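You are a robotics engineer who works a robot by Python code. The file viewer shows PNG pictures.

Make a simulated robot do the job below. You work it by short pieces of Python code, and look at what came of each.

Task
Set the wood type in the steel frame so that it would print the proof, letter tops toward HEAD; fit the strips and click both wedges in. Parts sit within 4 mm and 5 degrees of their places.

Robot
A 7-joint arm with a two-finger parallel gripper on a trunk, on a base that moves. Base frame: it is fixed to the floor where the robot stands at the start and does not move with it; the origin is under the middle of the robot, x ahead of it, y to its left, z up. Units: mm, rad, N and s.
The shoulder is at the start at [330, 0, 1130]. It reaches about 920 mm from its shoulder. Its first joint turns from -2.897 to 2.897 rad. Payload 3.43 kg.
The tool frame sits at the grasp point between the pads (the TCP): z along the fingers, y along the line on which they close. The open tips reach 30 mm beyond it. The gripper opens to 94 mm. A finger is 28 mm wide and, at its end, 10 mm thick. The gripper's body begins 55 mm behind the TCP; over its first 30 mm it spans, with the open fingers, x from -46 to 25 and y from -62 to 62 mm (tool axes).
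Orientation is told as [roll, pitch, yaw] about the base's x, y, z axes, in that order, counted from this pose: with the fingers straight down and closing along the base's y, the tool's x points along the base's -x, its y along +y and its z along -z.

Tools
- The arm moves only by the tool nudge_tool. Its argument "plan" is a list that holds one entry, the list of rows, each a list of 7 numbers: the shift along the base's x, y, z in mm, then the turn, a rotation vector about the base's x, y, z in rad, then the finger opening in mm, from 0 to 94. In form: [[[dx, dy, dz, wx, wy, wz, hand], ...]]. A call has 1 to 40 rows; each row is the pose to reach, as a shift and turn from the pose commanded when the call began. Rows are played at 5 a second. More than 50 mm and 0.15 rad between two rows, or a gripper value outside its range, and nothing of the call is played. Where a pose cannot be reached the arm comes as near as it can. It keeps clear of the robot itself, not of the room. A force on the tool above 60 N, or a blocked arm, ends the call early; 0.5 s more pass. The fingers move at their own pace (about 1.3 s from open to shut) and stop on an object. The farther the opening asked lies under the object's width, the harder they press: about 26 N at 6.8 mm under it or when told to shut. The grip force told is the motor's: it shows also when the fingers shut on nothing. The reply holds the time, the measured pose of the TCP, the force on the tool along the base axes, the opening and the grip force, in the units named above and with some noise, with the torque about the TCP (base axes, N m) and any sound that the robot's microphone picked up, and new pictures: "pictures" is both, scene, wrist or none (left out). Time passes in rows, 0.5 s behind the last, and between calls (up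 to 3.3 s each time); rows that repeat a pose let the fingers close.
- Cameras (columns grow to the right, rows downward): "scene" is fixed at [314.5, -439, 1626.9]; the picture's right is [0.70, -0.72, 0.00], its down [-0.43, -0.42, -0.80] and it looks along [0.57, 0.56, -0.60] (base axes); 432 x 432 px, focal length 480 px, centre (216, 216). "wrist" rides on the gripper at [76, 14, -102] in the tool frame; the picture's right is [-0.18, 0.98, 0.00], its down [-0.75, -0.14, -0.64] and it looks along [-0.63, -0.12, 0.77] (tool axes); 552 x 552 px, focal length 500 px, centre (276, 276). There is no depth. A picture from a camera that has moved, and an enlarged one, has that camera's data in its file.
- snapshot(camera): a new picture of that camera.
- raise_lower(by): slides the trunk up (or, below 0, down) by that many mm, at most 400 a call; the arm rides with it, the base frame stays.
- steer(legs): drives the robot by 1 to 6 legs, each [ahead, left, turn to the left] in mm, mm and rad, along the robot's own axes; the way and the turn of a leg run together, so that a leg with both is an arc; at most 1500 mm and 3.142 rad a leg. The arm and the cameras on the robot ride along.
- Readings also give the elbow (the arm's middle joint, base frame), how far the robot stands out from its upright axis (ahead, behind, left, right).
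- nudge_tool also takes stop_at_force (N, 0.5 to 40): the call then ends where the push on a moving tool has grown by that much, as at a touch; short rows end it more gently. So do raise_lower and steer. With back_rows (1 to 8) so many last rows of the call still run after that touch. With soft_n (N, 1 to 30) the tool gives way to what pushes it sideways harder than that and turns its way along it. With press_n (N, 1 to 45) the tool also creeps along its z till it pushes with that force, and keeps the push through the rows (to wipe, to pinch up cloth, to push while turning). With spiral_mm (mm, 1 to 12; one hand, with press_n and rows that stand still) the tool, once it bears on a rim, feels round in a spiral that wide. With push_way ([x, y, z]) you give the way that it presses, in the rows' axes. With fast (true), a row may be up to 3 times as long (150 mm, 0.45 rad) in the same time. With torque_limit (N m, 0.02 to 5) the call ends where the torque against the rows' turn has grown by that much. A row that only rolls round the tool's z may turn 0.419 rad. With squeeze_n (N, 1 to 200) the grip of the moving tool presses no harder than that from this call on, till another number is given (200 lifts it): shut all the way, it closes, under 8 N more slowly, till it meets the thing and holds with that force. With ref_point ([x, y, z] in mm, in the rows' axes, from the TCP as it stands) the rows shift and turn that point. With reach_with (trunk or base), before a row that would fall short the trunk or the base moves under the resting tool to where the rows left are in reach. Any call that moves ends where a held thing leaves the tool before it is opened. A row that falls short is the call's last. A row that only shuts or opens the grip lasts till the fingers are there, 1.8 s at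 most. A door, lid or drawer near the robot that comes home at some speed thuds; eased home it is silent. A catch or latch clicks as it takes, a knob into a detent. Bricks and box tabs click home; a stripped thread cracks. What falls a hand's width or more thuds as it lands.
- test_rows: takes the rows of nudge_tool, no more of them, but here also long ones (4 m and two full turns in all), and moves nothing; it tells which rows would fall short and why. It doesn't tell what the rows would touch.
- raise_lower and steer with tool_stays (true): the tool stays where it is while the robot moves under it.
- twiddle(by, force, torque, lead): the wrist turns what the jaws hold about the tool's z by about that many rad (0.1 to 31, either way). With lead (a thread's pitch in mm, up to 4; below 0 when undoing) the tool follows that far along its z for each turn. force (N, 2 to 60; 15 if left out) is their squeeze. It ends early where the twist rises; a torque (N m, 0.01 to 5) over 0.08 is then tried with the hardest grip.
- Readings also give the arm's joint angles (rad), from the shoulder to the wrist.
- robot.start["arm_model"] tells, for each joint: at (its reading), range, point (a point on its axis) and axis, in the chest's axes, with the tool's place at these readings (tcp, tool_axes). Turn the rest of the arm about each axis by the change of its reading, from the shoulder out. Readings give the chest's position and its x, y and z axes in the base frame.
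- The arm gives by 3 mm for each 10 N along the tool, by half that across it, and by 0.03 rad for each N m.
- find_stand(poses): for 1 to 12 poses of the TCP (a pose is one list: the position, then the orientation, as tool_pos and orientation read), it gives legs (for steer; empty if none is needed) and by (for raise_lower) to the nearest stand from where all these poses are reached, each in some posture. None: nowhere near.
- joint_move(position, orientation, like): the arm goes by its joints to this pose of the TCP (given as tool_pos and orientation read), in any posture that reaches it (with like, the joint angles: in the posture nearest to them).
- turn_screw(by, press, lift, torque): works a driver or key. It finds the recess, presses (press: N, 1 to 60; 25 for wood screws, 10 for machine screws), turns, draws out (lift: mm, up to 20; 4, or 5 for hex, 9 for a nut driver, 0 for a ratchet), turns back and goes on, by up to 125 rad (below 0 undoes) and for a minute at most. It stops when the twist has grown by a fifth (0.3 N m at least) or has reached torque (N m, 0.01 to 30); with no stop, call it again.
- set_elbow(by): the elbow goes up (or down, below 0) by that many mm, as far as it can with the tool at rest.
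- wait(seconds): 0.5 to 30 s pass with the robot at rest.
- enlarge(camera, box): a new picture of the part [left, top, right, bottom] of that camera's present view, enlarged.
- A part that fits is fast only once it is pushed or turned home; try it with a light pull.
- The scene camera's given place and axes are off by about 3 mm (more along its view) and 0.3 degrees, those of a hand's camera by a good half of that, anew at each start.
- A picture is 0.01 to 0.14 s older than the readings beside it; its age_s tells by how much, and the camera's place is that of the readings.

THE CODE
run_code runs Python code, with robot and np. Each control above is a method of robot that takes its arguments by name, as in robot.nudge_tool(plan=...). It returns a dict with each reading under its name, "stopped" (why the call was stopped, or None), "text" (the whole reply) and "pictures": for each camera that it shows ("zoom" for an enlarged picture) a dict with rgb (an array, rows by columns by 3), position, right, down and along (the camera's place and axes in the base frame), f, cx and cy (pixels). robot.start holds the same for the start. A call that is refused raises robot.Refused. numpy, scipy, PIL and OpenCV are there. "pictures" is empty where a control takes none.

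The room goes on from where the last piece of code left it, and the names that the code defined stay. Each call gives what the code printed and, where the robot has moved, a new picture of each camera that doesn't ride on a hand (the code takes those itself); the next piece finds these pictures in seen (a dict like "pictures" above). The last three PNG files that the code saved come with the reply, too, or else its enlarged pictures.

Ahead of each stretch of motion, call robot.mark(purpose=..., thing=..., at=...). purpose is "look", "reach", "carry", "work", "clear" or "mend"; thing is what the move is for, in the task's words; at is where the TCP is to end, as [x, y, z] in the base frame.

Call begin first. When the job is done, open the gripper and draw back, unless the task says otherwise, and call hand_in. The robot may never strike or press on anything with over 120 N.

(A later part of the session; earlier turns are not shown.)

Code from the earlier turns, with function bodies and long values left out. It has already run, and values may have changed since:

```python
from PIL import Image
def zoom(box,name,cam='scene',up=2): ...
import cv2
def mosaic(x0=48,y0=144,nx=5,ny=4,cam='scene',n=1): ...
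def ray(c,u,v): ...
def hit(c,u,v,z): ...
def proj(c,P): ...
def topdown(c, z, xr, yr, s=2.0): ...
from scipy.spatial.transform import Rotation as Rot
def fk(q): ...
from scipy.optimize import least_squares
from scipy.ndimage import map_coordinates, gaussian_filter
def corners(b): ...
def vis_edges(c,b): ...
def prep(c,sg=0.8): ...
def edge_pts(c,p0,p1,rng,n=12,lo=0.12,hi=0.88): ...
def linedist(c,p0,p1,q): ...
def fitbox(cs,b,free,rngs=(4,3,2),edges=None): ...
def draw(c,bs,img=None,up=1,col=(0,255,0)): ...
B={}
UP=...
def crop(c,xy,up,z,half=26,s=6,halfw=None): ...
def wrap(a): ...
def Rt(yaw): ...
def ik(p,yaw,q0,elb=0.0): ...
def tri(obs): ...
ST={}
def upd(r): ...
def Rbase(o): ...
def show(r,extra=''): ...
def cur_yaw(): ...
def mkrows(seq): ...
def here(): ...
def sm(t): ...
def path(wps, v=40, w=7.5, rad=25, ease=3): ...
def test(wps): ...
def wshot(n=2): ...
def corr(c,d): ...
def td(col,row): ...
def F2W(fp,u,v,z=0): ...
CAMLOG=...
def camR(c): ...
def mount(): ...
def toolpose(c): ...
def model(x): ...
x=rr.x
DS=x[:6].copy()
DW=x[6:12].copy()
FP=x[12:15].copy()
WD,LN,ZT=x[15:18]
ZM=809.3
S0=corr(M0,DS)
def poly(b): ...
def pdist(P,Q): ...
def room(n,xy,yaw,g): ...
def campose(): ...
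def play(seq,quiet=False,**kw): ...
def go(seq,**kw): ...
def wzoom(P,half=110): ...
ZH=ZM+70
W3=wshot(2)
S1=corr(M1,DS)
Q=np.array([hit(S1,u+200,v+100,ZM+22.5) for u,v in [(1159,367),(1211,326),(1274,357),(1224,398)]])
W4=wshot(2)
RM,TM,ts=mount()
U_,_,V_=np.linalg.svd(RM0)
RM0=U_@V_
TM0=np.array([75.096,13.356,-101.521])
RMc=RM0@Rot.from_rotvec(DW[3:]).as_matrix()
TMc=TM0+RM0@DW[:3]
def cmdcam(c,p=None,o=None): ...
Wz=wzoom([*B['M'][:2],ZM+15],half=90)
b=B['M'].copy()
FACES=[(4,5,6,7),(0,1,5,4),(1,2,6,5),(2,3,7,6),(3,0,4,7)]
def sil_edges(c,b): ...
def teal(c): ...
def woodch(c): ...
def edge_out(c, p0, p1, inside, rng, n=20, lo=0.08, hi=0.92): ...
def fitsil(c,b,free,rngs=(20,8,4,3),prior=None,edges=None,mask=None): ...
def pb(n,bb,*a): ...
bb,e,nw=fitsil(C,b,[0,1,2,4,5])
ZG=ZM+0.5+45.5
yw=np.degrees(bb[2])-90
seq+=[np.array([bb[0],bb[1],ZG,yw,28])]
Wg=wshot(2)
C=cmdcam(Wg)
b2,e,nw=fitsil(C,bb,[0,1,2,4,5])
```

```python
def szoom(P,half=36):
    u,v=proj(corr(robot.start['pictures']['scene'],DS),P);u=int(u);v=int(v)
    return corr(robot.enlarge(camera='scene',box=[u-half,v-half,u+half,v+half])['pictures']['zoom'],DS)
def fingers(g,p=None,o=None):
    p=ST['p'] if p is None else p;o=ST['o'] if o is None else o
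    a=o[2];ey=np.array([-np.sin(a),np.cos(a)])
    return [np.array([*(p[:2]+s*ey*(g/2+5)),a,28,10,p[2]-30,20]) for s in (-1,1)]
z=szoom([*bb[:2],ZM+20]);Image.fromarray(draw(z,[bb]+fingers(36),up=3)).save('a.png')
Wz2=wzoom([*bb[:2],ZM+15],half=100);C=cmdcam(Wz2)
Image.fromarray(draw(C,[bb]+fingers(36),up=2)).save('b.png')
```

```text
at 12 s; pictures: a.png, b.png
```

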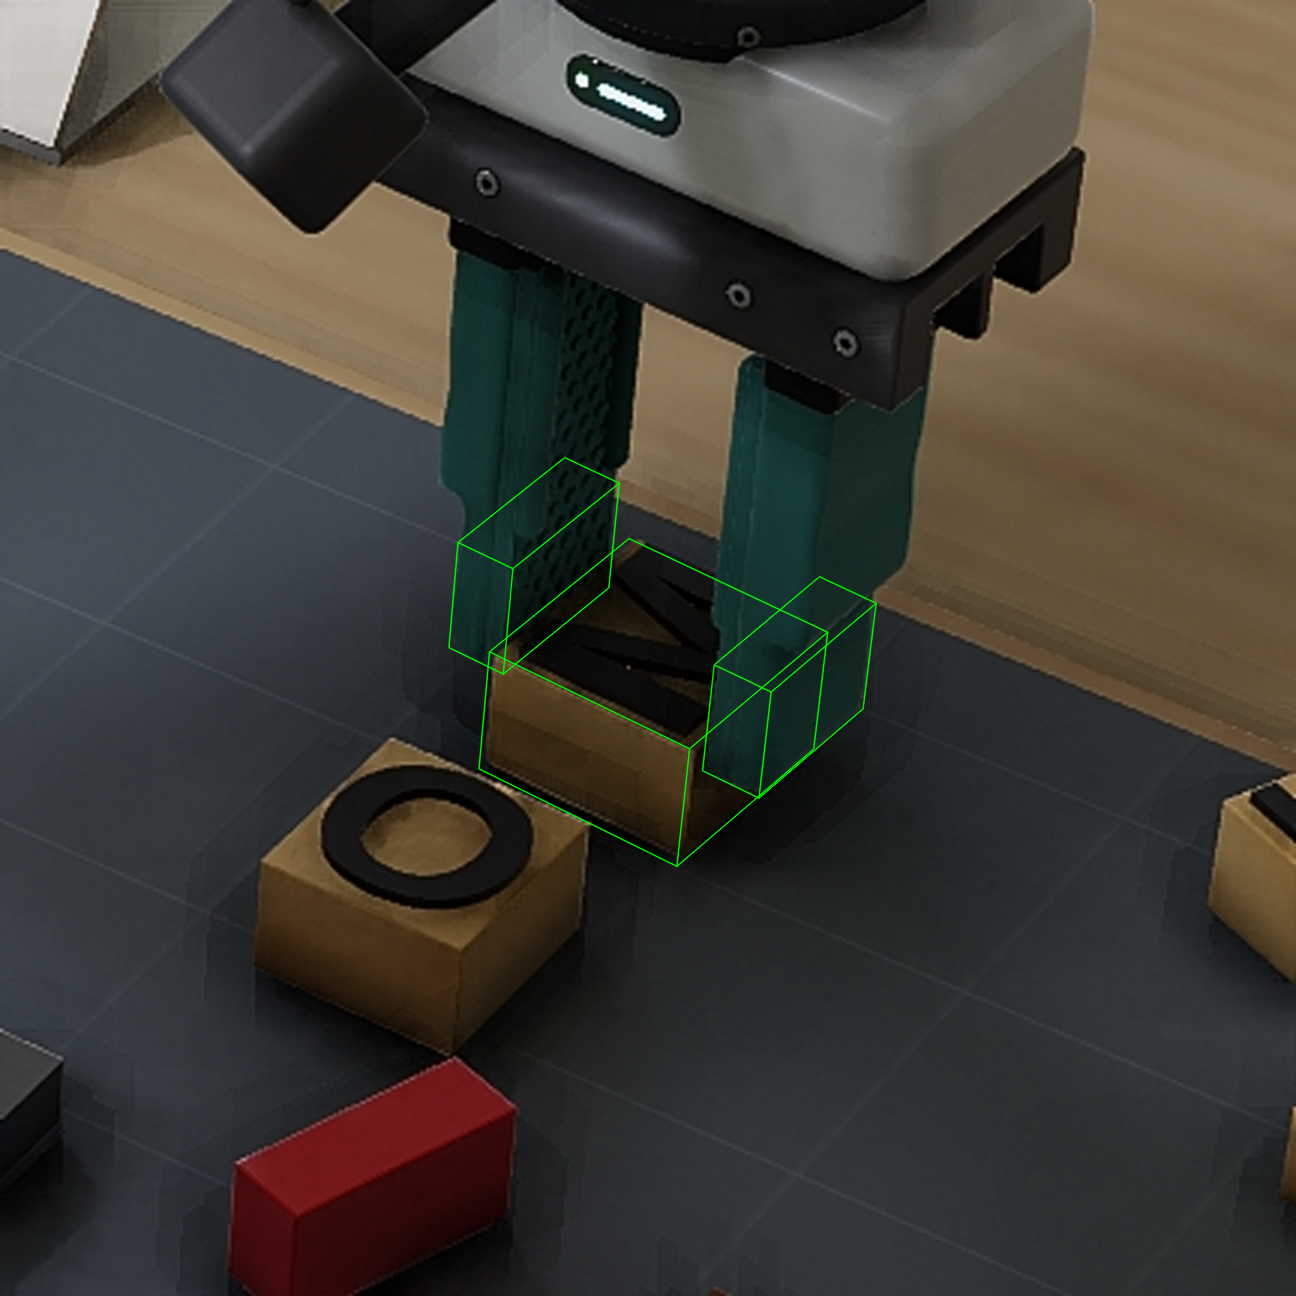

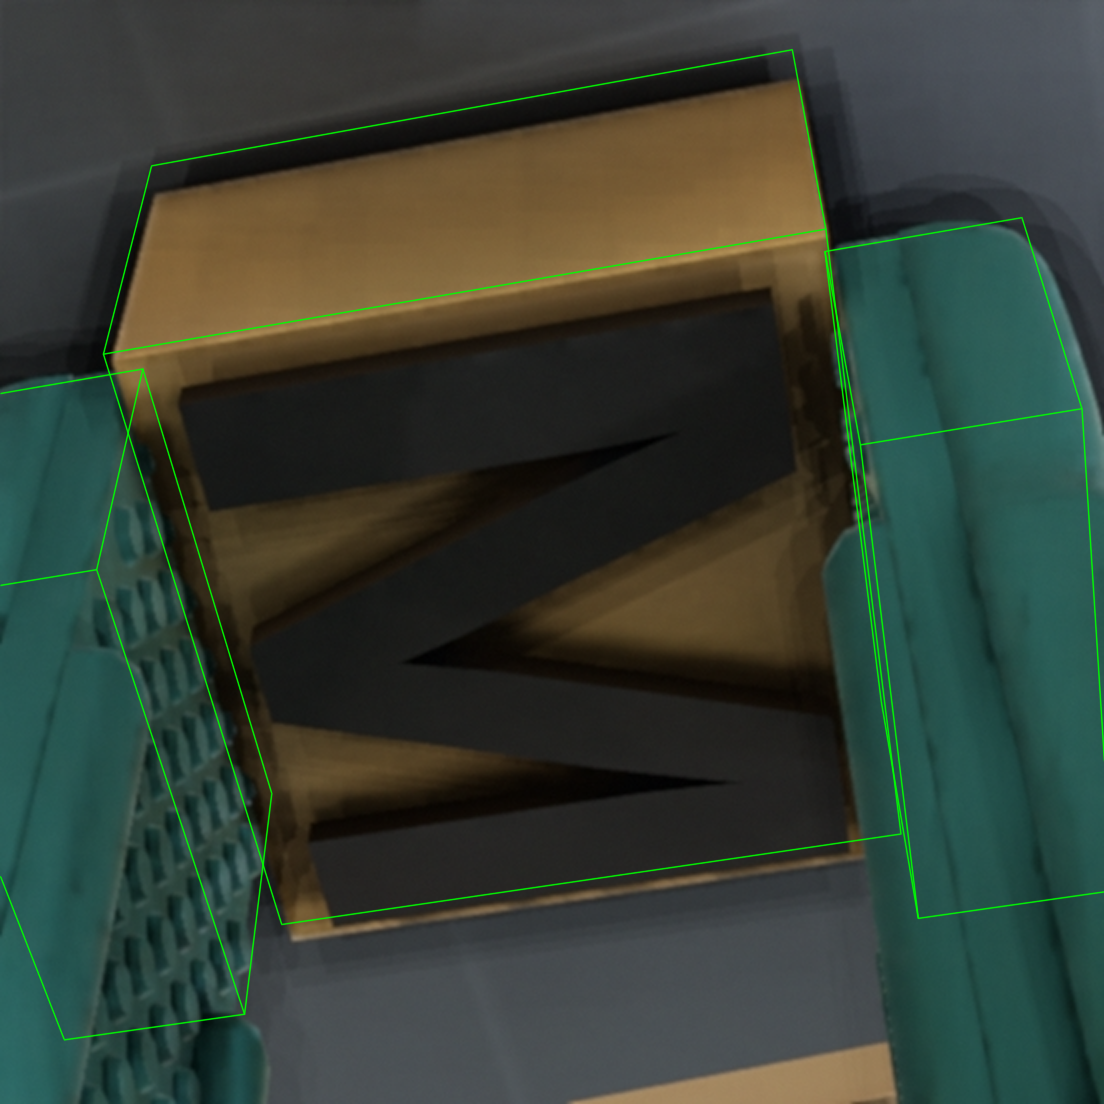

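```python
def W2F(fp,P):
    a=fp[2];d=np.array(P[:2])-fp[:2];return np.array([-d[0]*np.sin(a)+d[1]*np.cos(a),-d[0]*np.cos(a)-d[1]*np.sin(a)])
def fedges(g):
    Wd,Ln,sw,hw_,fw,dep,nd,n1,n2,l0,l1,l2,l3=g
    E=[((0,0,0),(Wd,0,0)),((Wd,0,0),(Wd,Ln,0)),((0,0,0),(0,Ln,0)),((-sw,-hw_,0),(Wd+sw,-hw_,0)),((-sw,-hw_,0),(-sw,Ln+fw,0)),((Wd+sw,-hw_,0),(Wd+sw,Ln+fw,0)),((-sw,Ln+fw,0),(Wd+sw,Ln+fw,0)),
       ((0,Ln,0),(n1,Ln,0)),((n2,Ln,0),(Wd-n2,Ln,0)),((Wd-n1,Ln,0),(Wd,Ln,0)),((n1,Ln+nd,0),(n2,Ln+nd,0)),((Wd-n2,Ln+nd,0),(Wd-n1,Ln+nd,0)),
       ((n1,Ln,0),(n1,Ln+nd,0)),((n2,Ln,0),(n2,Ln+nd,0)),((Wd-n1,Ln,0),(Wd-n1,Ln+nd,0)),((Wd-n2,Ln,0),(Wd-n2,Ln+nd,0)),
       ((l0,l2,0),(l1,l2,0)),((l0,l3,0),(l1,l3,0)),((l0,l2,0),(l0,l3,0)),((l1,l2,0),(l1,l3,0)),
       ((Wd,30,-dep),(Wd,Ln-20,-dep))]
    return np.array(E,float)
def fworld(fp,zt,E): return np.array([[F2W(fp,*p[:2],zt+p[2]) for p in e] for e in E])
print([W2F(FP,x[25+2*i:27+2*i]).round(1) for i in range(5)])
G=np.array([WD,LN,14,20,24,12,10.3,17.4,58.2,38,118,-2,-18.])
v=np.r_[FP,G]
for rng in (5,3,2):
    Ew=fworld(v[:3],ZT,fedges(v[3:]));obs=[np.array([q for q,_ in edge_pts(S0,a,b,rng,n=25)]) for a,b in Ew]
    rs=least_squares(lambda v:np.concatenate([linedist(S0,a,b,q) for (a,b),q in zip(fworld(v[:3],ZT,fedges(v[3:])),obs)]),v,loss='cauchy',f_scale=0.4,x_scale='jac');v=rs.x
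print(v[:2].round(2),np.degrees(v[2]).round(2),v[3:].round(2));FP=v[:3].copy();G=v[3:].copy()
def drawf(c,fp,zt,img,up=1,col=(255,255,0)):
    for a,b in fworld(fp,zt,fedges(G)):
        pts=np.array([a+(b-a)*t for t in np.linspace(0,1,20)]);ok=(pts-c['position'])@c['along']>20
        q=proj(c,pts[ok])*up-0.5
        if len(q)>1: cv2.polylines(img,[(np.clip(q,-3000,4000)*16).astype(np.int32)],False,col,1,cv2.LINE_AA,4)
    return img
FA=np.degrees(FP[2])
B['M']=bb.copy()
tgt=F2W(FP,37.3/2+3,18+2.5);yw0=cur_yaw();p0=ST['p'].copy()
robot.mark(purpose='carry',thing='type M',at=[tgt[0],tgt[1],ZG+2])
go(path([[p0[0],p0[1],ZG+42,yw0,28],[tgt[0]+10,tgt[1],ZG+42,FA-90,28],[tgt[0],tgt[1],ZG+24,FA-90,28]]))
W5=wshot(2);C=cmdcam(W5)
Image.fromarray(drawf(C,FP,ZT+0.5,C['rgb'].copy())).save('a.png')
```

```text
[array([169.9, -20.5]), array([118. , -18.4]), array([ 37.2, -17. ]), array([37.9, -2.3]), array([118.2,  -2.5])]
[1029.38  162.67] 7.84 [155.97 161.72  14.    20.99  22.14  11.69  10.22  17.3   58.57  38.09 118.37  -2.7  -18.8 ]
 t 16.6 pos [1006.2, 180.6, 879.6] ori [0.17, -0.34, -82.1] F [0.0, 0.3, 0.0] T [0.02, 0.03, 0.01] open 34.9 17.0 q [-1.15, 1.4, 1.56, 1.89, -1.42, -1.63, 0.7] stop None
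   >> joints allow a turn about the tool's z of: [0.873, -3.665]
   cam-tcp [1007.54  181.17  879.8 ] err [ 1.42 -0.14  0.5  -0.24 -0.13  0.14]
at 17 s; pictures: scene, a.png
```

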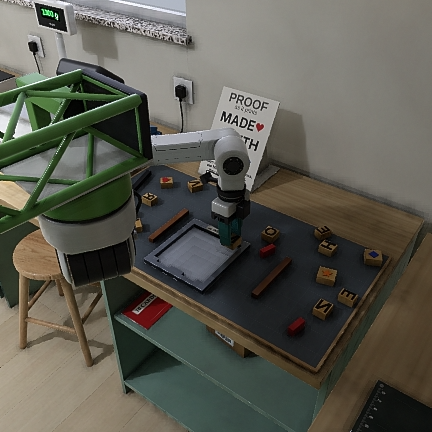

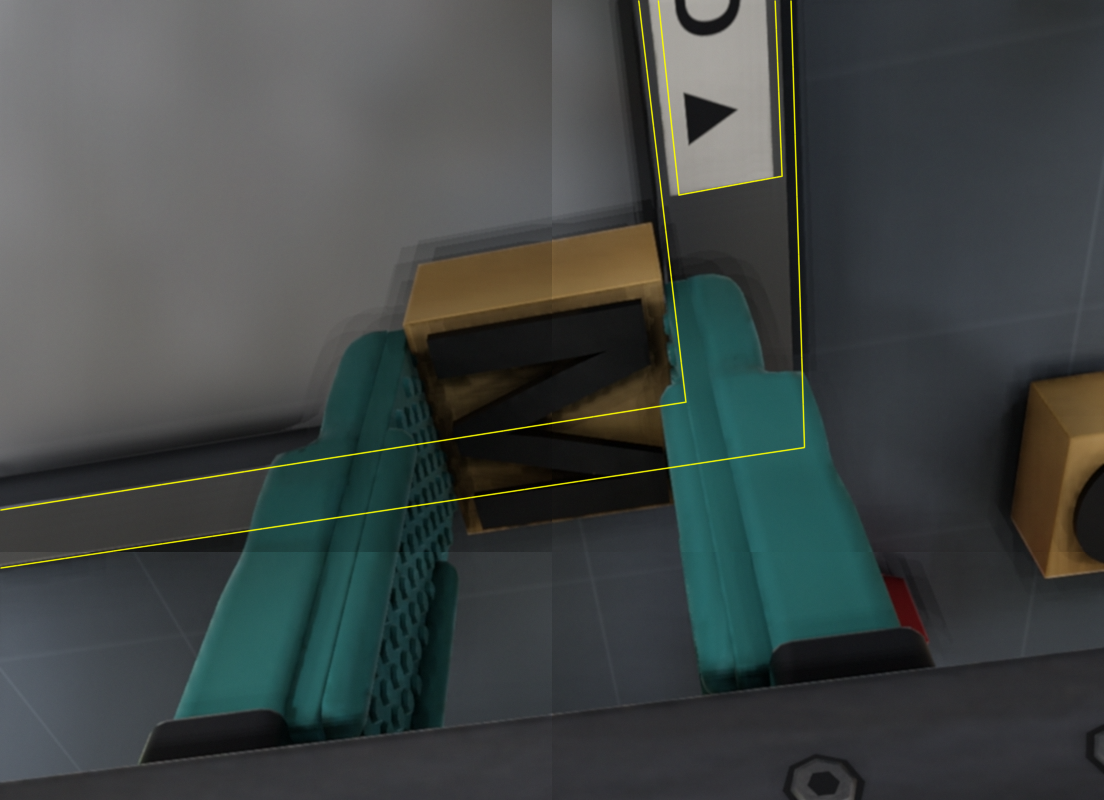

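```python
def occmask(c,boxes,pad=7):
    H,Wd_=c['rgb'].shape[:2];m=np.zeros((H,Wd_),np.uint8)
    for b in boxes:
        K=corners(b)
        if ((K-c['position'])@c['along']).min()<10: continue
        cv2.fillConvexPoly(m,cv2.convexHull(np.clip(proj(c,K),-9000,9000).astype(np.int32)),1)
    m=cv2.dilate(m,np.ones((2*pad+1,2*pad+1),np.uint8))>0
    m|=cv2.dilate(teal(c).astype(np.uint8),np.ones((9,9),np.uint8))>0
    V,U=np.mgrid[:H,:Wd_];u0=(U-c['cx'])/c['f']*499.9+276;v0=(V-c['cy'])/c['f']*499.9+276
    return m|(v0>390-u0*66/552-32)
def fitframe(c,boxes,zt,free=(0,1,2,3),rngs=(14,7,4),use=None):
    occ=occmask(c,boxes);E=fedges(G)[:20];v=np.r_[FP,zt];v0=v.copy();free=list(free)
    for rng in rngs:
        Ew=fworld(v[:3],v[3],E);obs=[]
        for i,(a,b) in enumerate(Ew):
            if use is not None and i not in use: continue
            if min((a-c['position'])@c['along'],(b-c['position'])@c['along'])<15: continue
            n=int(np.linalg.norm(a-b)/2.0)+3
            e=[(q,w_) for q,w_ in edge_pts(c,a,b,rng,n=n,lo=0.04,hi=0.96) if not occ[int(q[1]),int(q[0])]]
            if len(e)>2: obs.append((i,np.array([q for q,_ in e]),np.clip(np.array([w_ for _,w_ in e])/0.8,0,1.5)))
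        def res(u):
            vv=v.copy();vv[free]=u;Ew=fworld(vv[:3],vv[3],E)
            return np.concatenate([linedist(c,*Ew[i],q)*w_ for i,q,w_ in obs]+[((vv-v0)/[3,3,0.004,0.7])[free]])
        r=least_squares(res,v[free],loss='cauchy',f_scale=max(0.7,rng/6),x_scale=np.array([1,1,0.01,1])[free]);v[free]=r.x
    Ew=fworld(v[:3],v[3],E)
    return v,{i:(len(q),round(float(np.median(linedist(c,*Ew[i],q))),1)) for i,q,w_ in obs}
def heldbox(wd,la=36,h=22.5,dz=None):
    return np.array([ST['p'][0],ST['p'][1],ST['o'][2]+np.pi/2,la,wd,ST['p'][2]-(45.5 if dz is None else dz),h])
def fitheld(wd,free=(0,1,2,4),**kw):
    hb=heldbox(wd,**kw);z=cmdcam(wzoom([*hb[:2],hb[5]+12],half=100))
    b,e,nw=fitsil(z,hb,list(free),rngs=(20,8,4,3));return b,e,nw,z
hb,e,nw,z=fitheld(37.3);pb('held',hb,e,nw);print('in tool',(Rbase(ST['o']).inv().apply([*(hb[:2]-ST['p'][:2]),0])).round(2))
hb2,e,nw,z=fitheld(37.3,free=(0,1,2,4,5));pb('held',hb2,e,nw)
v,info=fitframe(C,[hb],ZT+0.5);print(v[:2]-FP[:2],np.degrees(v[2]-FP[2]),v[3],info)
print('block centre in frame',W2F(v,hb[:2]),'yaw',np.degrees(hb[2]-v[2]))
Image.fromarray(draw(C,[hb],img=drawf(C,v[:3],v[3],C['rgb'].copy()))).save('a.png')
Image.fromarray(draw(z,[hb],up=2)).save('b.png')
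```

```text
held [1006.5   179.93] 7.88 [ 36.    36.53 833.8   22.5 ] [ 0.14 79.96]
in tool [1.43 0.19 0.  ]
held [1006.32  181.02] 7.89 [ 36.    35.83 835.68  22.5 ] [ 0.01 76.47]
[-1.61266022 -0.12374201] -0.2738737644771136 824.0515911402968 {0: (16, 3.5), 2: (29, 0.3), 3: (31, -0.5), 4: (27, -0.9), 16: (14, 0.0), 17: (12, 0.5), 18: (11, -0.0)}
block centre in frame [20.03205409 18.79071538] yaw 0.3115015899561165
at 17 s; pictures: a.png, b.png
```

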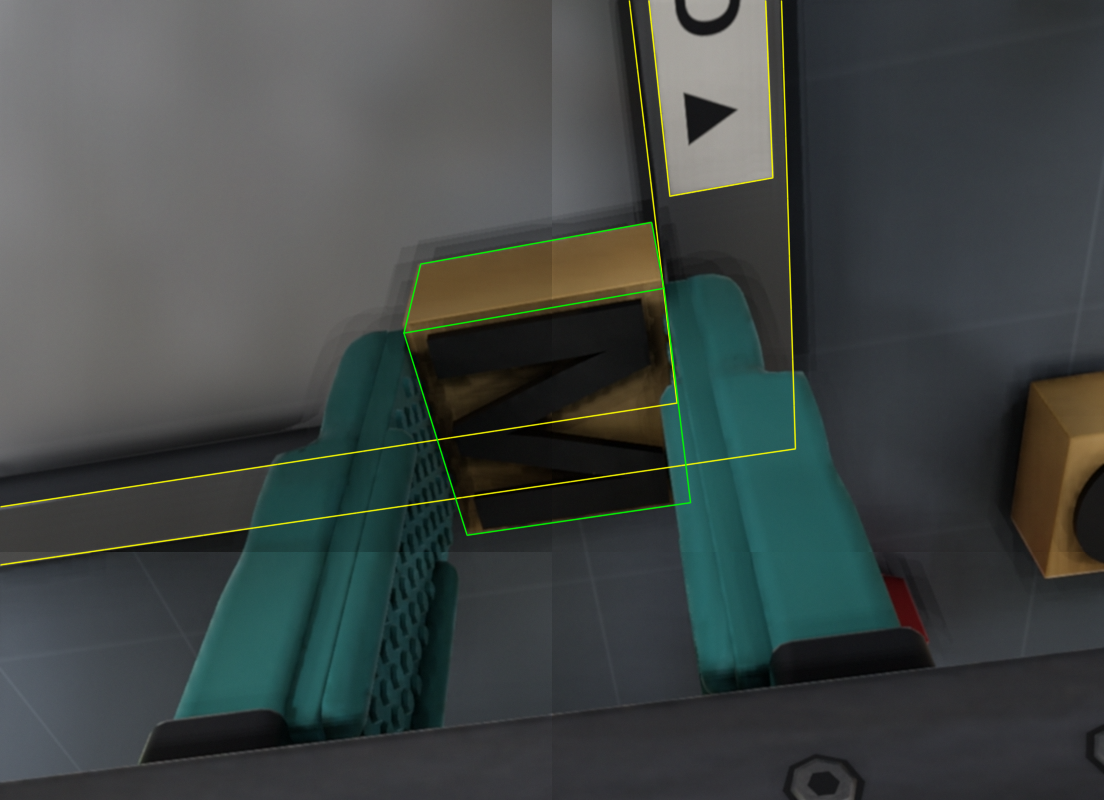

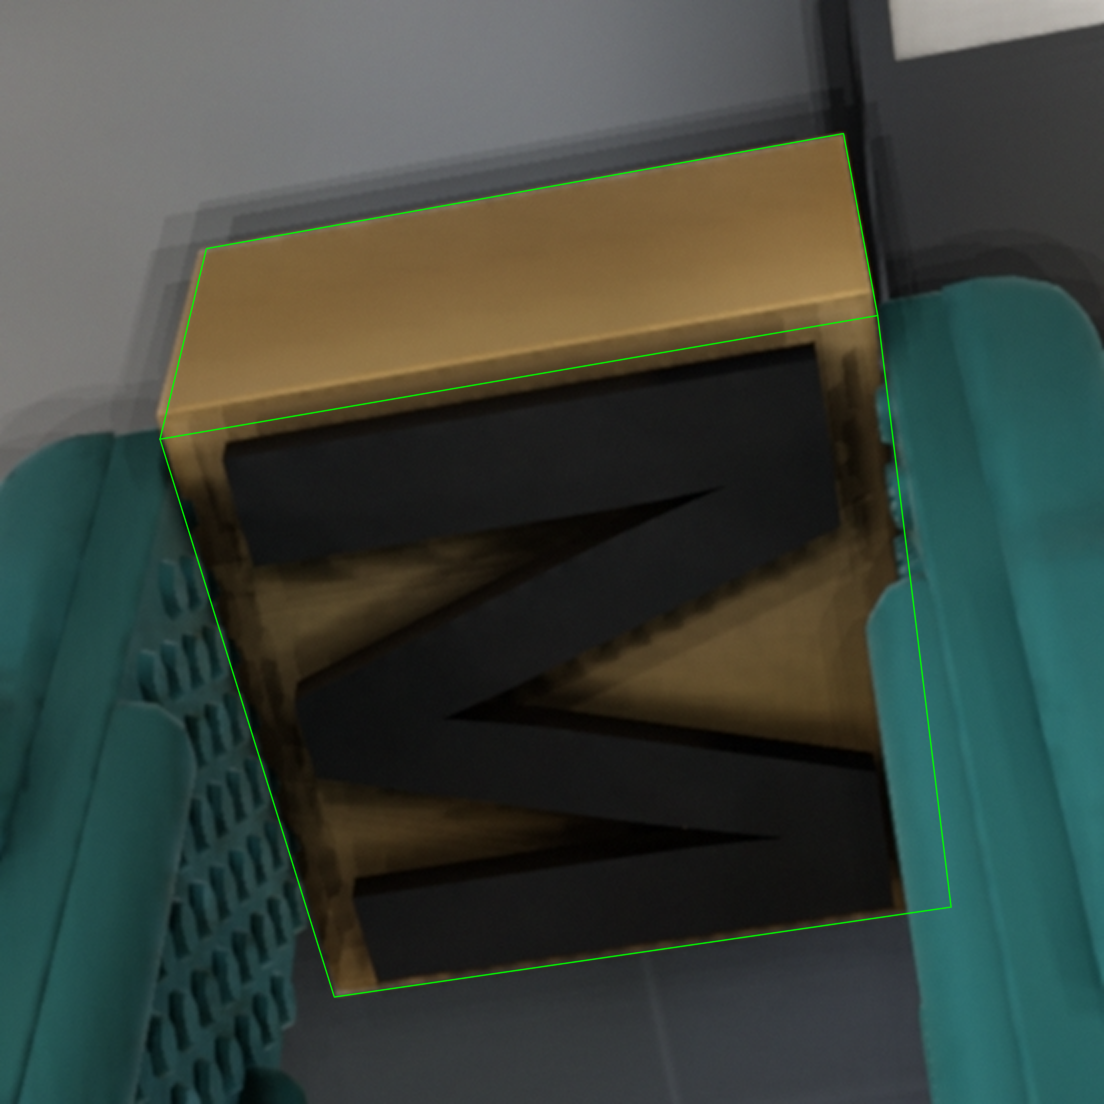

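```python
def fitall(cs,b,free,rngs=(3,2,2)):
    b=np.array(b,float)
    for rng in rngs:
        obs=[];K=corners(b)
        for c in cs:
            se=sil_edges(c,b)
            for (i,j) in vis_edges(c,b):
                if (i,j) in se: e=edge_out(c,K[i],K[j],K.mean(0),rng+1)
                else: e=[(q,min(w_,1)) for q,w_ in edge_pts(c,K[i],K[j],rng)]
                if e: obs.append((c,i,j,np.array([q for q,_ in e]),np.array([w_ for _,w_ in e])))
        def res(v):
            bb=b.copy();bb[free]=v;K=corners(bb)
            return np.concatenate([linedist(c,K[i],K[j],q)*w_ for c,i,j,q,w_ in obs])
        r=least_squares(res,b[free],loss='cauchy',f_scale=0.4,x_scale=np.array([1,1,0.03,1,1,1,1])[free]);b[free]=r.x
    return b,np.median(np.abs(r.fun))
B2={}
for n,b in B.items():
    if n in('M','bk'):continue
    b=b.copy()
    if b[6]>20:b[6]=21.5
    b2,e=fitall([S0],b,[0,1,2,3,4,6]);pb(n,b2,e);B2[n]=b2
ims=[]
for n in('star','diamond','b2','w2'):
    b=B2[n];P=np.r_[b[:2],ZM+8]
    if n=='b2':P[0]-=65
    u,v_=proj(S0,P).astype(int);ims.append(draw(S0,[b],up=5)[(v_-70)*5:(v_+70)*5,(u-70)*5:(u+70)*5])
Image.fromarray(np.vstack([np.hstack(ims[:2]),np.hstack(ims[2:])])).save('a.png')
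```

```text
T [899.14 567.93] -15.05 [ 36.09  27.28 809.3   20.07] [0.04]
K [916.72 484.49] 7.22 [ 36.2   29.48 809.3   20.04] [0.12]
L [897.71 425.47] -118.58 [ 37.32  23.08 809.3   20.29] [0.07]
A [816.65 504.66] -111.42 [ 36.32  32.12 809.3   20.15] [0.03]
W [820.38 431.85] 100.58 [ 36.19  43.13 809.3   19.96] [0.06]
R [1001.09  495.96] 6.61 [ 27.98  36.21 809.3   20.27] [0.1]
heart [1093.83  527.03] 139.89 [ 36.23  30.4  809.3   20.05] [0.23]
V [1142.16  451.14] 157.3 [ 35.97  33.55 809.3   20.21] [0.19]
D [1154.56  313.47] -113.34 [ 36.71  28.92 809.3   20.35] [0.21]
I [1098.23  265.18] 88.53 [ 36.04  12.12 809.3   20.45] [0.21]
O [1119.96  141.44] 7.51 [ 36.62  34.   809.3   19.93] [0.22]
E1 [1222.46   45.44] -16.87 [ 36.08  25.04 809.3   20.24] [0.09]
H [1178.87    1.  ] 95.08 [ 36.    31.38 809.3   20.25] [0.05]
diamond [1227.21 -100.  ] 34.13 [ 36.22  39.08 809.3   19.92] [0.07]
star [1090.84  -53.73] 22.43 [ 36.35  41.02 809.3   19.87] [0.03]
E2 [1066.15 -127.25] 96.71 [ 36.05  25.57 809.3   19.79] [0.2]
N [ 997.82 -106.36] 6.31 [ 36.48  30.56 809.3   19.73] [0.17]
w1 [1063.89  104.97] -11.37 [ 40.13  13.56 809.3   20.19] [0.11]
w2 [916.79 -93.71] -3.43 [ 40.17  13.52 809.3   20.04] [0.07]
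b1 [963.89 367.66] 9.5 [154.45  15.85 809.3   13.48] [0.05]
b2 [1002.09   39.46] 6.23 [154.45  15.87 809.3   13.43] [0.02]
at 17 s; pictures: a.png
```

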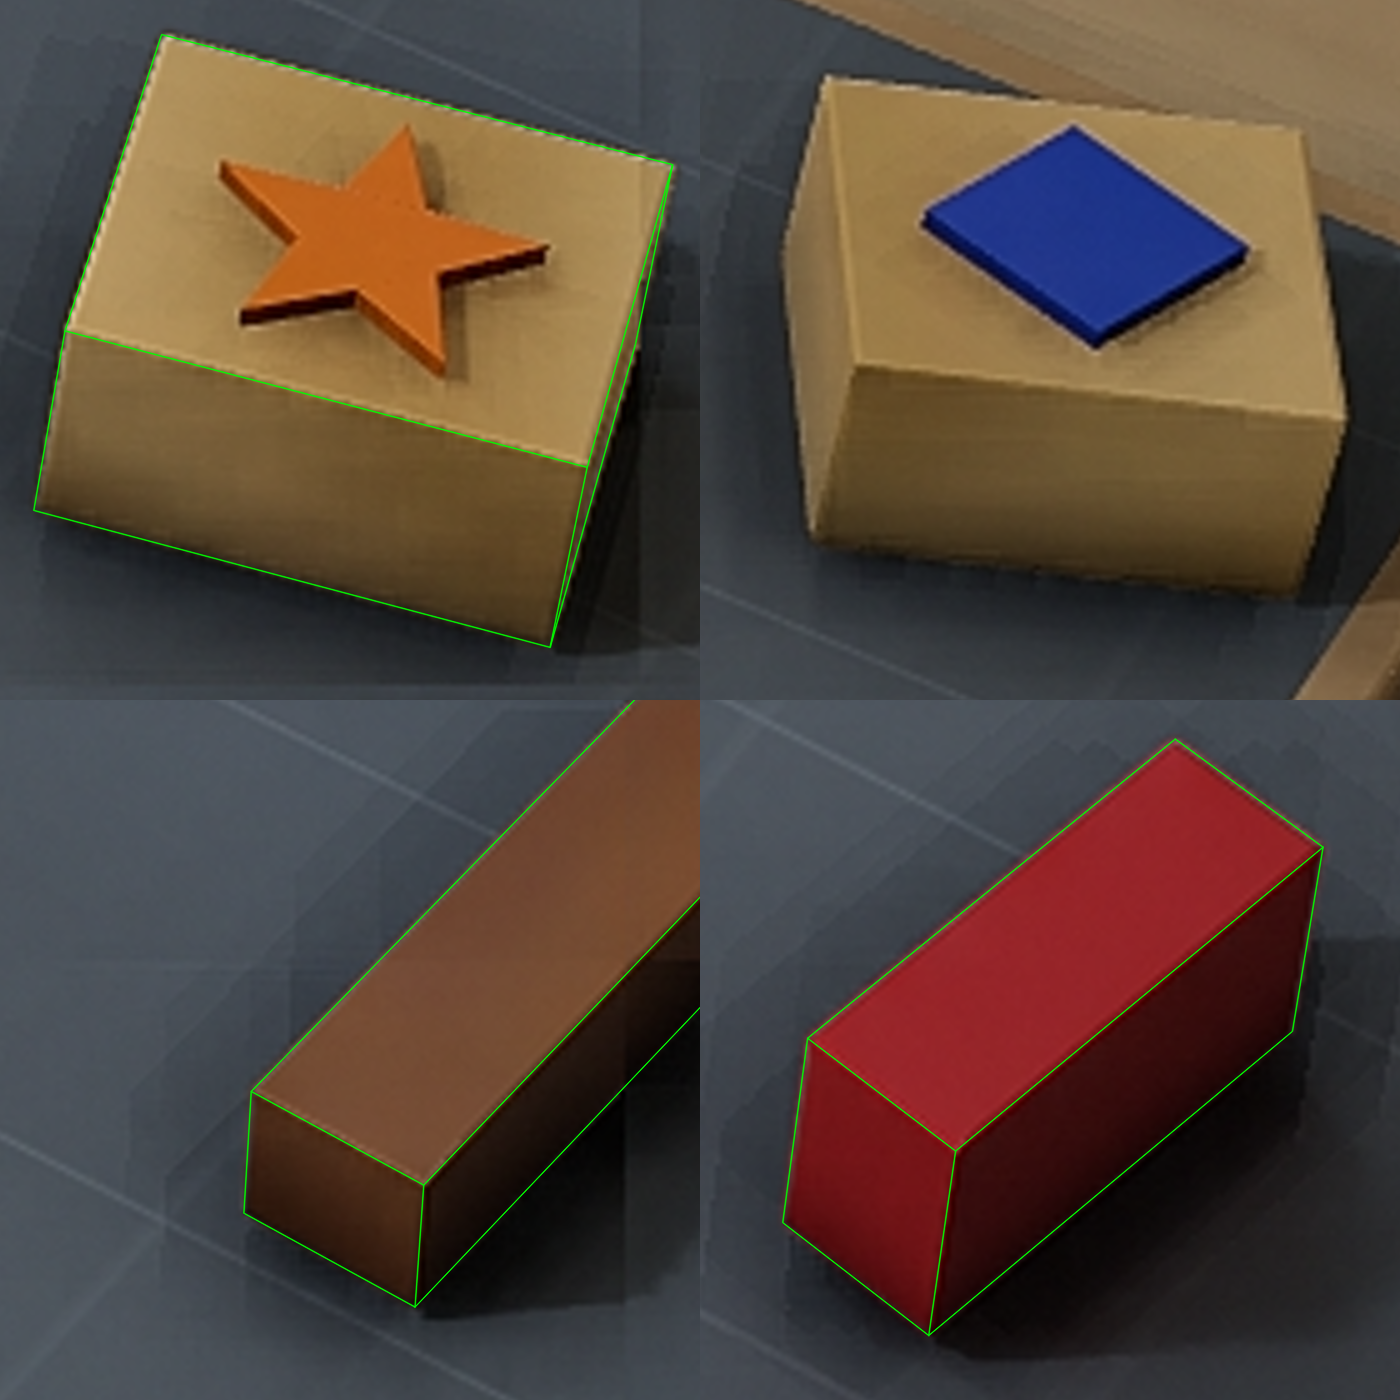

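```python
ZM=810.2;HB=20.2
for n,b in B2.items():
    p=hit(S0,*proj(S0,[b[0],b[1],b[5]+10]),ZM+10);b=b.copy();b[:2]=p[:2];b[5]=ZM
    if n in UP or n in 'KRN':
        b[6]=HB
        if n in UP:b[3]=36.1
        b,e=fitall([S0],b,[0,1,2,4])
    B[n]=b
B['bk'][5]=ZM;B['bk'][3:5]=154.2,15.9;B['bk'][6]=13.5
print({n:round(B[n][4],2) for n in UP})
def heldbox(wd,la=36.1,h=HB,dz=44.5):
    return np.array([ST['p'][0],ST['p'][1],ST['o'][2]+np.pi/2,la,wd,ST['p'][2]-dz,h])
for free in ((0,1,2,4),(0,1,2,4,5)):
    hb,e,nw,z=fitheld(37.3,free=free);pb('held',hb,e,nw);print('in tool',(Rbase(ST['o']).inv().apply([*(hb[:2]-ST['p'][:2]),hb[5]-ST['p'][2]])).round(2),'frame',W2F(v,hb[:2]).round(2))
Cz=cmdcam(Wz,p=np.array([1179.697,142.534,879.3]),o=np.array([0,0,np.radians(3.195)]))
b=B['M'].copy();b[3]=36.1;b[6]=HB;b[5]=811
b3,e,nw=fitsil(Cz,b,[0,1,2,4,5]);pb('hover',b3,e,nw)
Image.fromarray(np.hstack([draw(z,[hb],up=1.5),draw(Cz,[b3],up=1.5)])).save('b.png')
```

```text
{'T': np.float64(27.08), 'A': np.float64(32.1), 'W': np.float64(42.98), 'M': np.float64(36.9), 'L': np.float64(23.08), 'heart': np.float64(30.13), 'V': np.float64(33.4), 'D': np.float64(28.99), 'E1': np.float64(25.0), 'E2': np.float64(25.17), 'H': np.float64(31.25), 'I': np.float64(12.21), 'O': np.float64(33.95), 'star': np.float64(40.96), 'diamond': np.float64(38.99)}
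held [1006.42  179.62] 7.77 [ 36.1   37.98 834.8   20.2 ] [ 0.24 82.39]
in tool [  1.72   0.07 -44.5 ] frame [19.74 18.91]
held [1006.45  179.92] 7.94 [ 36.1   37.76 835.32  20.2 ] [ 0.02 81.59]
in tool [  1.43   0.14 -43.98] frame [20.04 18.84]
hover [1178.3   143.93] 93.64 [ 36.1   37.82 811.53  20.2 ] [  0.22 120.  ]
at 17 s; pictures: b.png
```

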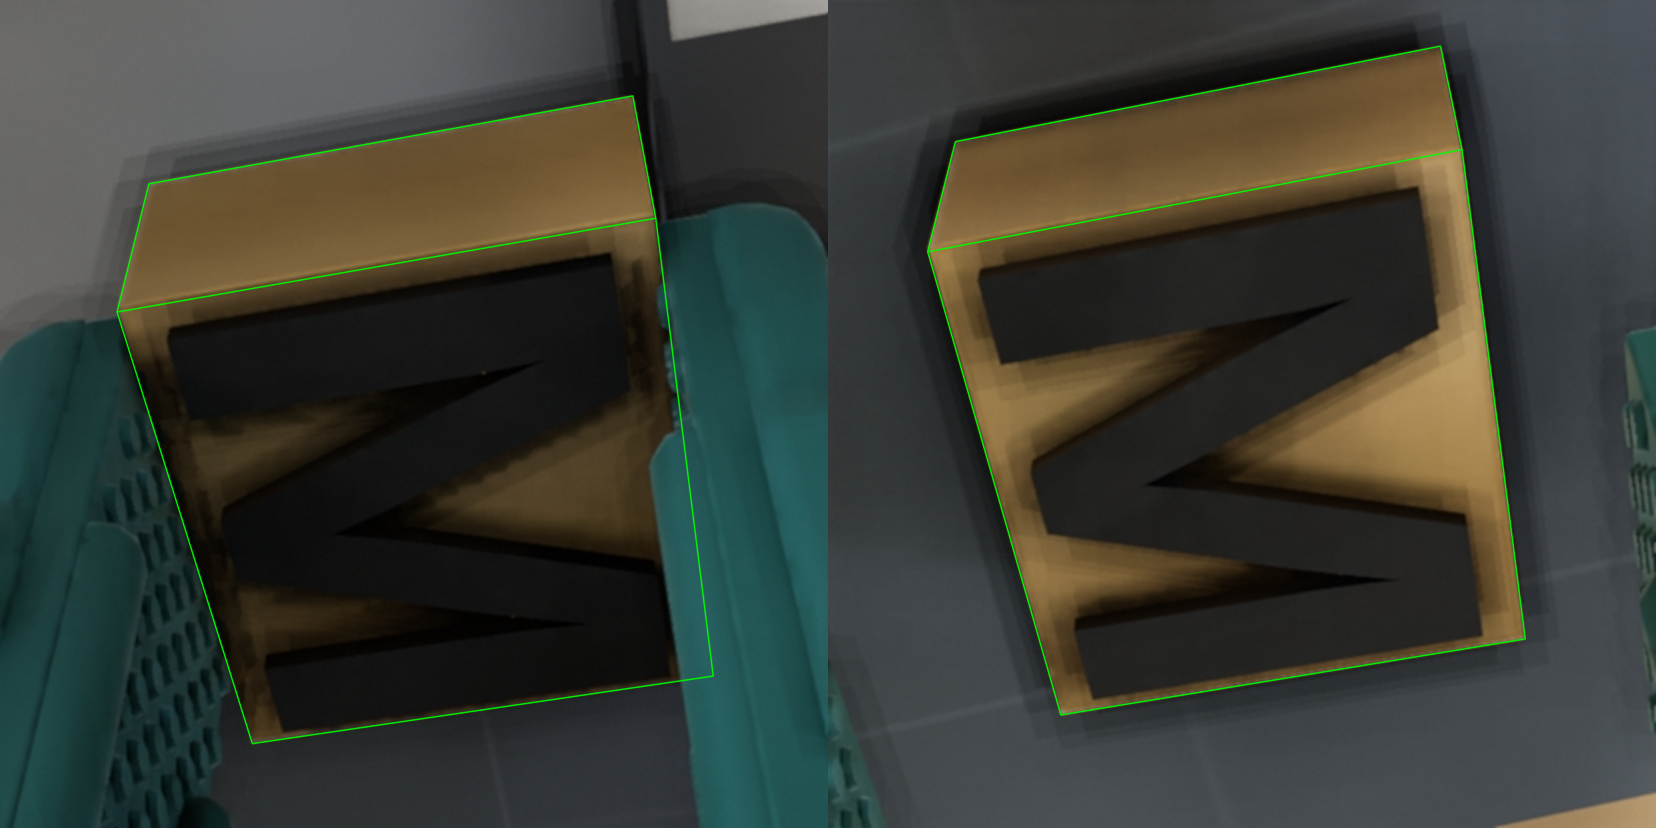

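```python
WID=dict(M=38,A=32,D=29,E1=25,heart=30,W=43,I=12,T=27,H=31,star=41,L=23,O=34,V=33,E2=25,diamond=39)
def duv(du,dv,fp=None): 
    a=(FP if fp is None else fp)[2];return np.array([-du*np.sin(a)-dv*np.cos(a),du*np.cos(a)-dv*np.sin(a),0])
uv=W2F(v,hb[:2]);p0=ST['p'].copy();yw=cur_yaw()-0.15
def at(u_,v_,z_,g=28): 
    p=p0+duv(u_-uv[0],v_-uv[1]);return np.array([p[0],p[1],z_,yw,g])
ZP=856.3
seq=[at(20.5,19.6,876),at(21,20,871),at(21,20,866),at(21,20,861.5),at(20.8,19.8,858.3),at(20.3,19.3,856.8),at(19.7,18.7,ZP),at(19.3,18.3,ZP),at(19.1,18.1,ZP)]
robot.mark(purpose='carry',thing='type M',at=list(seq[-1][:3]))
r=go(seq,stop_at_force=5)
def check(wd,boxes=(),save='a.png'):
    C=cmdcam(wshot(2));hb,e,nw,z=fitheld(wd,free=(0,1,2,5))
    v,info=fitframe(C,[hb]+list(boxes),ZT+0.5)
    print('held in tool',(Rbase(ST['o']).inv().apply([*(hb[:2]-ST['p'][:2]),hb[5]-ST['p'][2]])).round(2),'e',round(e,2),'| frame d',(v[:2]-FP[:2]).round(2),np.degrees(v[2]-FP[2]).round(2),v[3].round(2),info)
    print('centre in frame',W2F(v,hb[:2]).round(2),'yaw',round(wrap(np.degrees(hb[2]-v[2])*2)/2,2),'bottom over floor',round(hb[5]-v[3]+12,2))
    Image.fromarray(draw(C,[hb],img=drawf(C,v[:3],v[3],C['rgb'].copy()))).save(save)
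    return hb,v,C
hb,v,C=check(38)
z=szoom(F2W(FP,30,20,825),half=24);Image.fromarray(cv2.resize(z['rgb'],None,fx=2,fy=2,interpolation=cv2.INTER_CUBIC)).save('b.png')
```

```text
t 19.2 pos [1007.2, 180.7, 857.1] ori [-0.11, 0.0, -82.16] F [-0.6, 0.3, 1.8] T [0.05, 0.02, 0.01] open 34.9 17.5 q [-1.15, 1.37, 1.59, 1.88, -1.38, -1.62, 0.71] stop stopped in row 9: the force on the tool changed by as much as was asked; the commanded pose now lies on the row's line, as far along as the tool got
   >> joints allow a turn about the tool's z of: [1.396, -3.84]
   >> stopped in row 9: the force on the tool changed by as much as was asked; the commanded pose now lies on the row's line, as far along as the tool got
   cam-tcp [1007.99  180.01  858.79] err None
held in tool [  1.72   0.05 -44.42] e 0.35 | frame d [-0.45 -1.12] -0.16 824.97 {0: (15, 3.8), 2: (25, 0.4), 3: (27, -0.7), 4: (43, -0.6), 16: (17, 0.0), 17: (15, 0.5), 18: (11, -0.0)}
centre in frame [19.4  18.29] yaw 0.06 bottom over floor 1.4
at 19 s; pictures: scene, a.png, b.png
```

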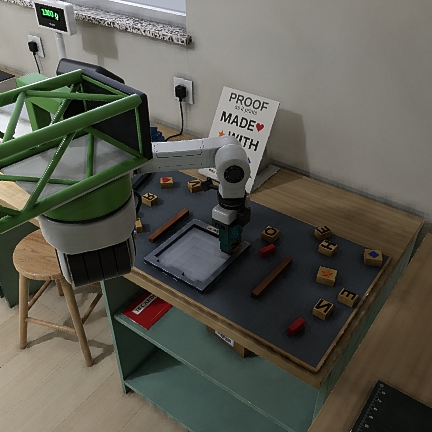

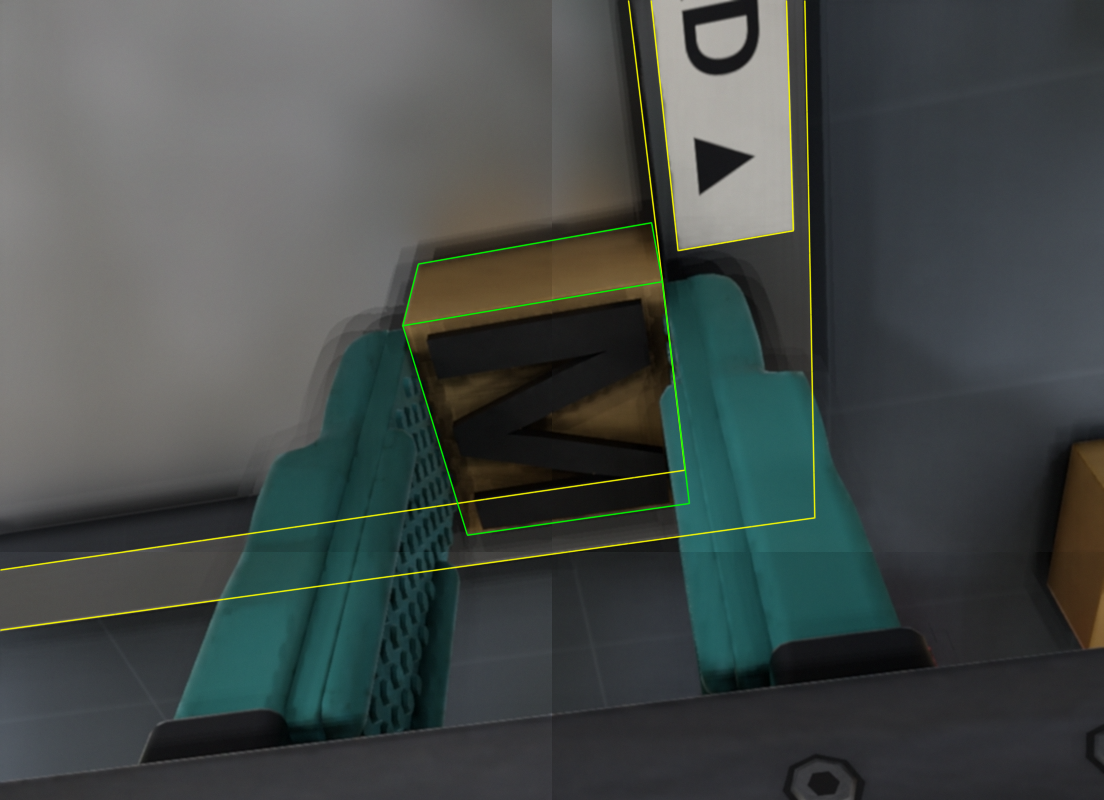

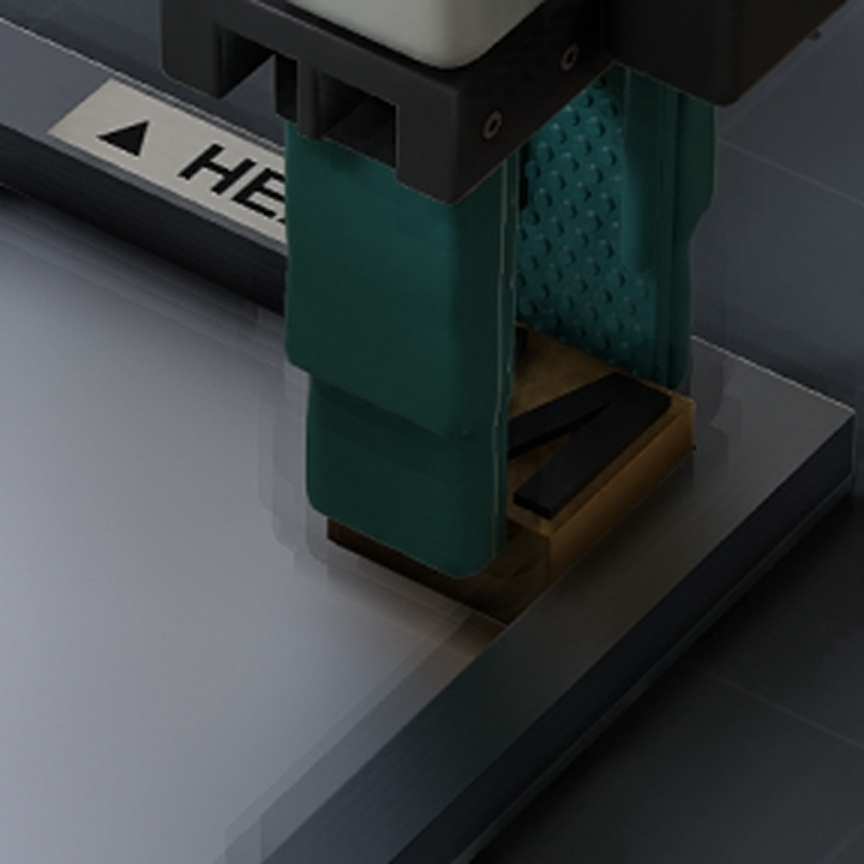

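```python
ST['p']=np.r_[seq[-2][:2],857.6];ST['o']=np.array([0,0,np.radians(yw)]);ST['P']=np.array([.3,.3,.8])**2
def play(seq,quiet=False,**kw):
    global RM,TM
    p_before=here()
    r=robot.nudge_tool(plan=[mkrows(seq)],**kw);ST['r']=r;ST['g']=r['opening']
    p,R,c=campose();CAMLOG.append((np.array(r['tool_pos']),np.array(r['orientation']),{k_:v_ for k_,v_ in c.items() if k_!='rgb'}))
    RM,TM,_=mount();p,R=toolpose(c);R=Rot.from_matrix(R@np.diag([-1.,1,-1]));pm=(p+np.array(r['tool_pos']))/2
    s=np.array(seq[-1],float)
    if r['stopped'] is not None:
        import re
        m=re.search(r'row (\d+)',r['stopped']);i=min(int(m.group(1))-1,len(seq)-1) if m else len(seq)-1
        s=np.array(seq[i],float);ST['gc']=s[4];s[:3]=pm;ST['P']=np.full(3,0.6**2)
    ST['yaw']=s[3];ST['gc']=s[4];ST['pm']=pm
    Rc=Rot.from_euler('z',s[3],degrees=True)
    if len(s)>5:Rc=Rot.from_rotvec(s[5:8])*Rc
    ST['p']=s[:3].copy();ST['o']=Rc.as_euler('xyz')
    err=np.r_[pm-ST['p'],np.degrees((R*Rc.inv()).as_rotvec())].round(2)
    if r['stopped'] is None and np.linalg.norm(r['wrist_force'])<2.5:
        K=ST['P']/(ST['P']+0.8**2);ST['p']+=K*(pm-ST['p']);ST['P']=(1-K)*ST['P']+0.03**2
    if not quiet:
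        print('t',r['clock'],'pos',pm.round(1),'err',err,'F',r['wrist_force'],'T',r['wrist_torque'],'open',r['opening'],r['finger_force'],'q',np.round(r['joint angles'],2))
        known=('clock','tool_pos','orientation','wrist_force','wrist_torque','opening','finger_force','joint angles','elbow','trunk travel','robot x','stands out','chest','joints allow')
        for l in r['text'].split('\n'):
            if not l.startswith(known): print('   >>',l)
    return r
PL={}   # placed parts: name -> (u,v,la,lb,h) in frame coordinates
def plboxes(fp=None,zf=None):
    fp=FP if fp is None else fp;zf=ZF if zf is None else zf
    return [np.array([*F2W(fp,u,v_)[:2],fp[2],la,lb,zf,h]) for u,v_,la,lb,h in PL.values()]
ZF=813.0;ZT=824.6;ZH=880.0;ZC=897.0
NAME=dict(E1='E',E2='E',b1='brown strip',b2='brown strip',bk='black strip',w1='red wedge',w2='red wedge')
def thing(n): return NAME[n] if n[0] in 'bw' else 'type '+NAME.get(n,n)
FLIP={n:(n in('A','D','L')) for n in UP}
def pickyaw(n): return wrap(np.degrees(B[n][2])+(90 if FLIP[n] else -90))
def release_and_reach(n,prev,gopen=43,g=50,yaw=None,xy=None,zh=None):
    p0=ST['p'].copy();y0=cur_yaw();b=B[n];yw=pickyaw(n) if yaw is None else yaw;xy=b[:2] if xy is None else xy;zh=zh or ZH
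    robot.mark(purpose='clear',thing=thing(prev),at=[p0[0],p0[1],p0[2]+15])
    play([np.r_[p0,y0,gopen]],quiet=True)
    robot.mark(purpose='reach',thing=thing(n),at=[xy[0],xy[1],ZM+44.5])
    p0=ST['p'].copy()
    return go(path([[p0[0],p0[1],ZC,y0,gopen],[xy[0],xy[1],ZC+5,yw,g],[xy[0],xy[1],zh,yw,g]],rad=22))
def measure(n,save='a.png'):
    b=B[n].copy();z=cmdcam(wzoom([*b[:2],ZM+12],half=100));b[5]=ZM+0.7
    if n in WID:b[4]=WID[n]
    bb,e,nw=fitsil(z,b,[0,1,2,4,5],rngs=(25,10,5,3),prior=[5,5,0.1,0.3,0.3,1.0,0.5]);pb(n,bb,e,nw);print('   moved',(bb[:2]-b[:2]).round(2),np.degrees(bb[2]-b[2]).round(2))
    full=cmdcam(robot.snapshot(camera='wrist')['pictures']['wrist'])
    Image.fromarray(np.hstack([draw(z,[bb]),draw(full,[B[m] for m in B if m!=n and m not in PL]+[bb])])).save(save)
    return bb,e,nw
PL['M']=(19.4,18.3,36,38,HB)
release_and_reach('A','M')
bb,e,nw=measure('A')
z=szoom(F2W(FP,78,60,820),half=40);Image.fromarray(draw(z,plboxes(),up=2)).save('b.png')
```

```text
t 24.1 pos [816.1 503.  878.7] err [ 0.01 -0.53 -1.27 -0.12  0.07 -0.15] F [0.2, 0.1, 0.5] T [0.0, -0.03, -0.05] open 49.9 0.1 q [-1.96  1.4   1.53  1.75 -1.41 -1.64  0.61]
A [815.71 503.42] -111.19 [ 36.1   31.91 811.51  20.2 ] [  0.02 120.  ]
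   moved [-0.36 -0.15] 0.22
at 24 s; pictures: scene, a.png, b.png
```

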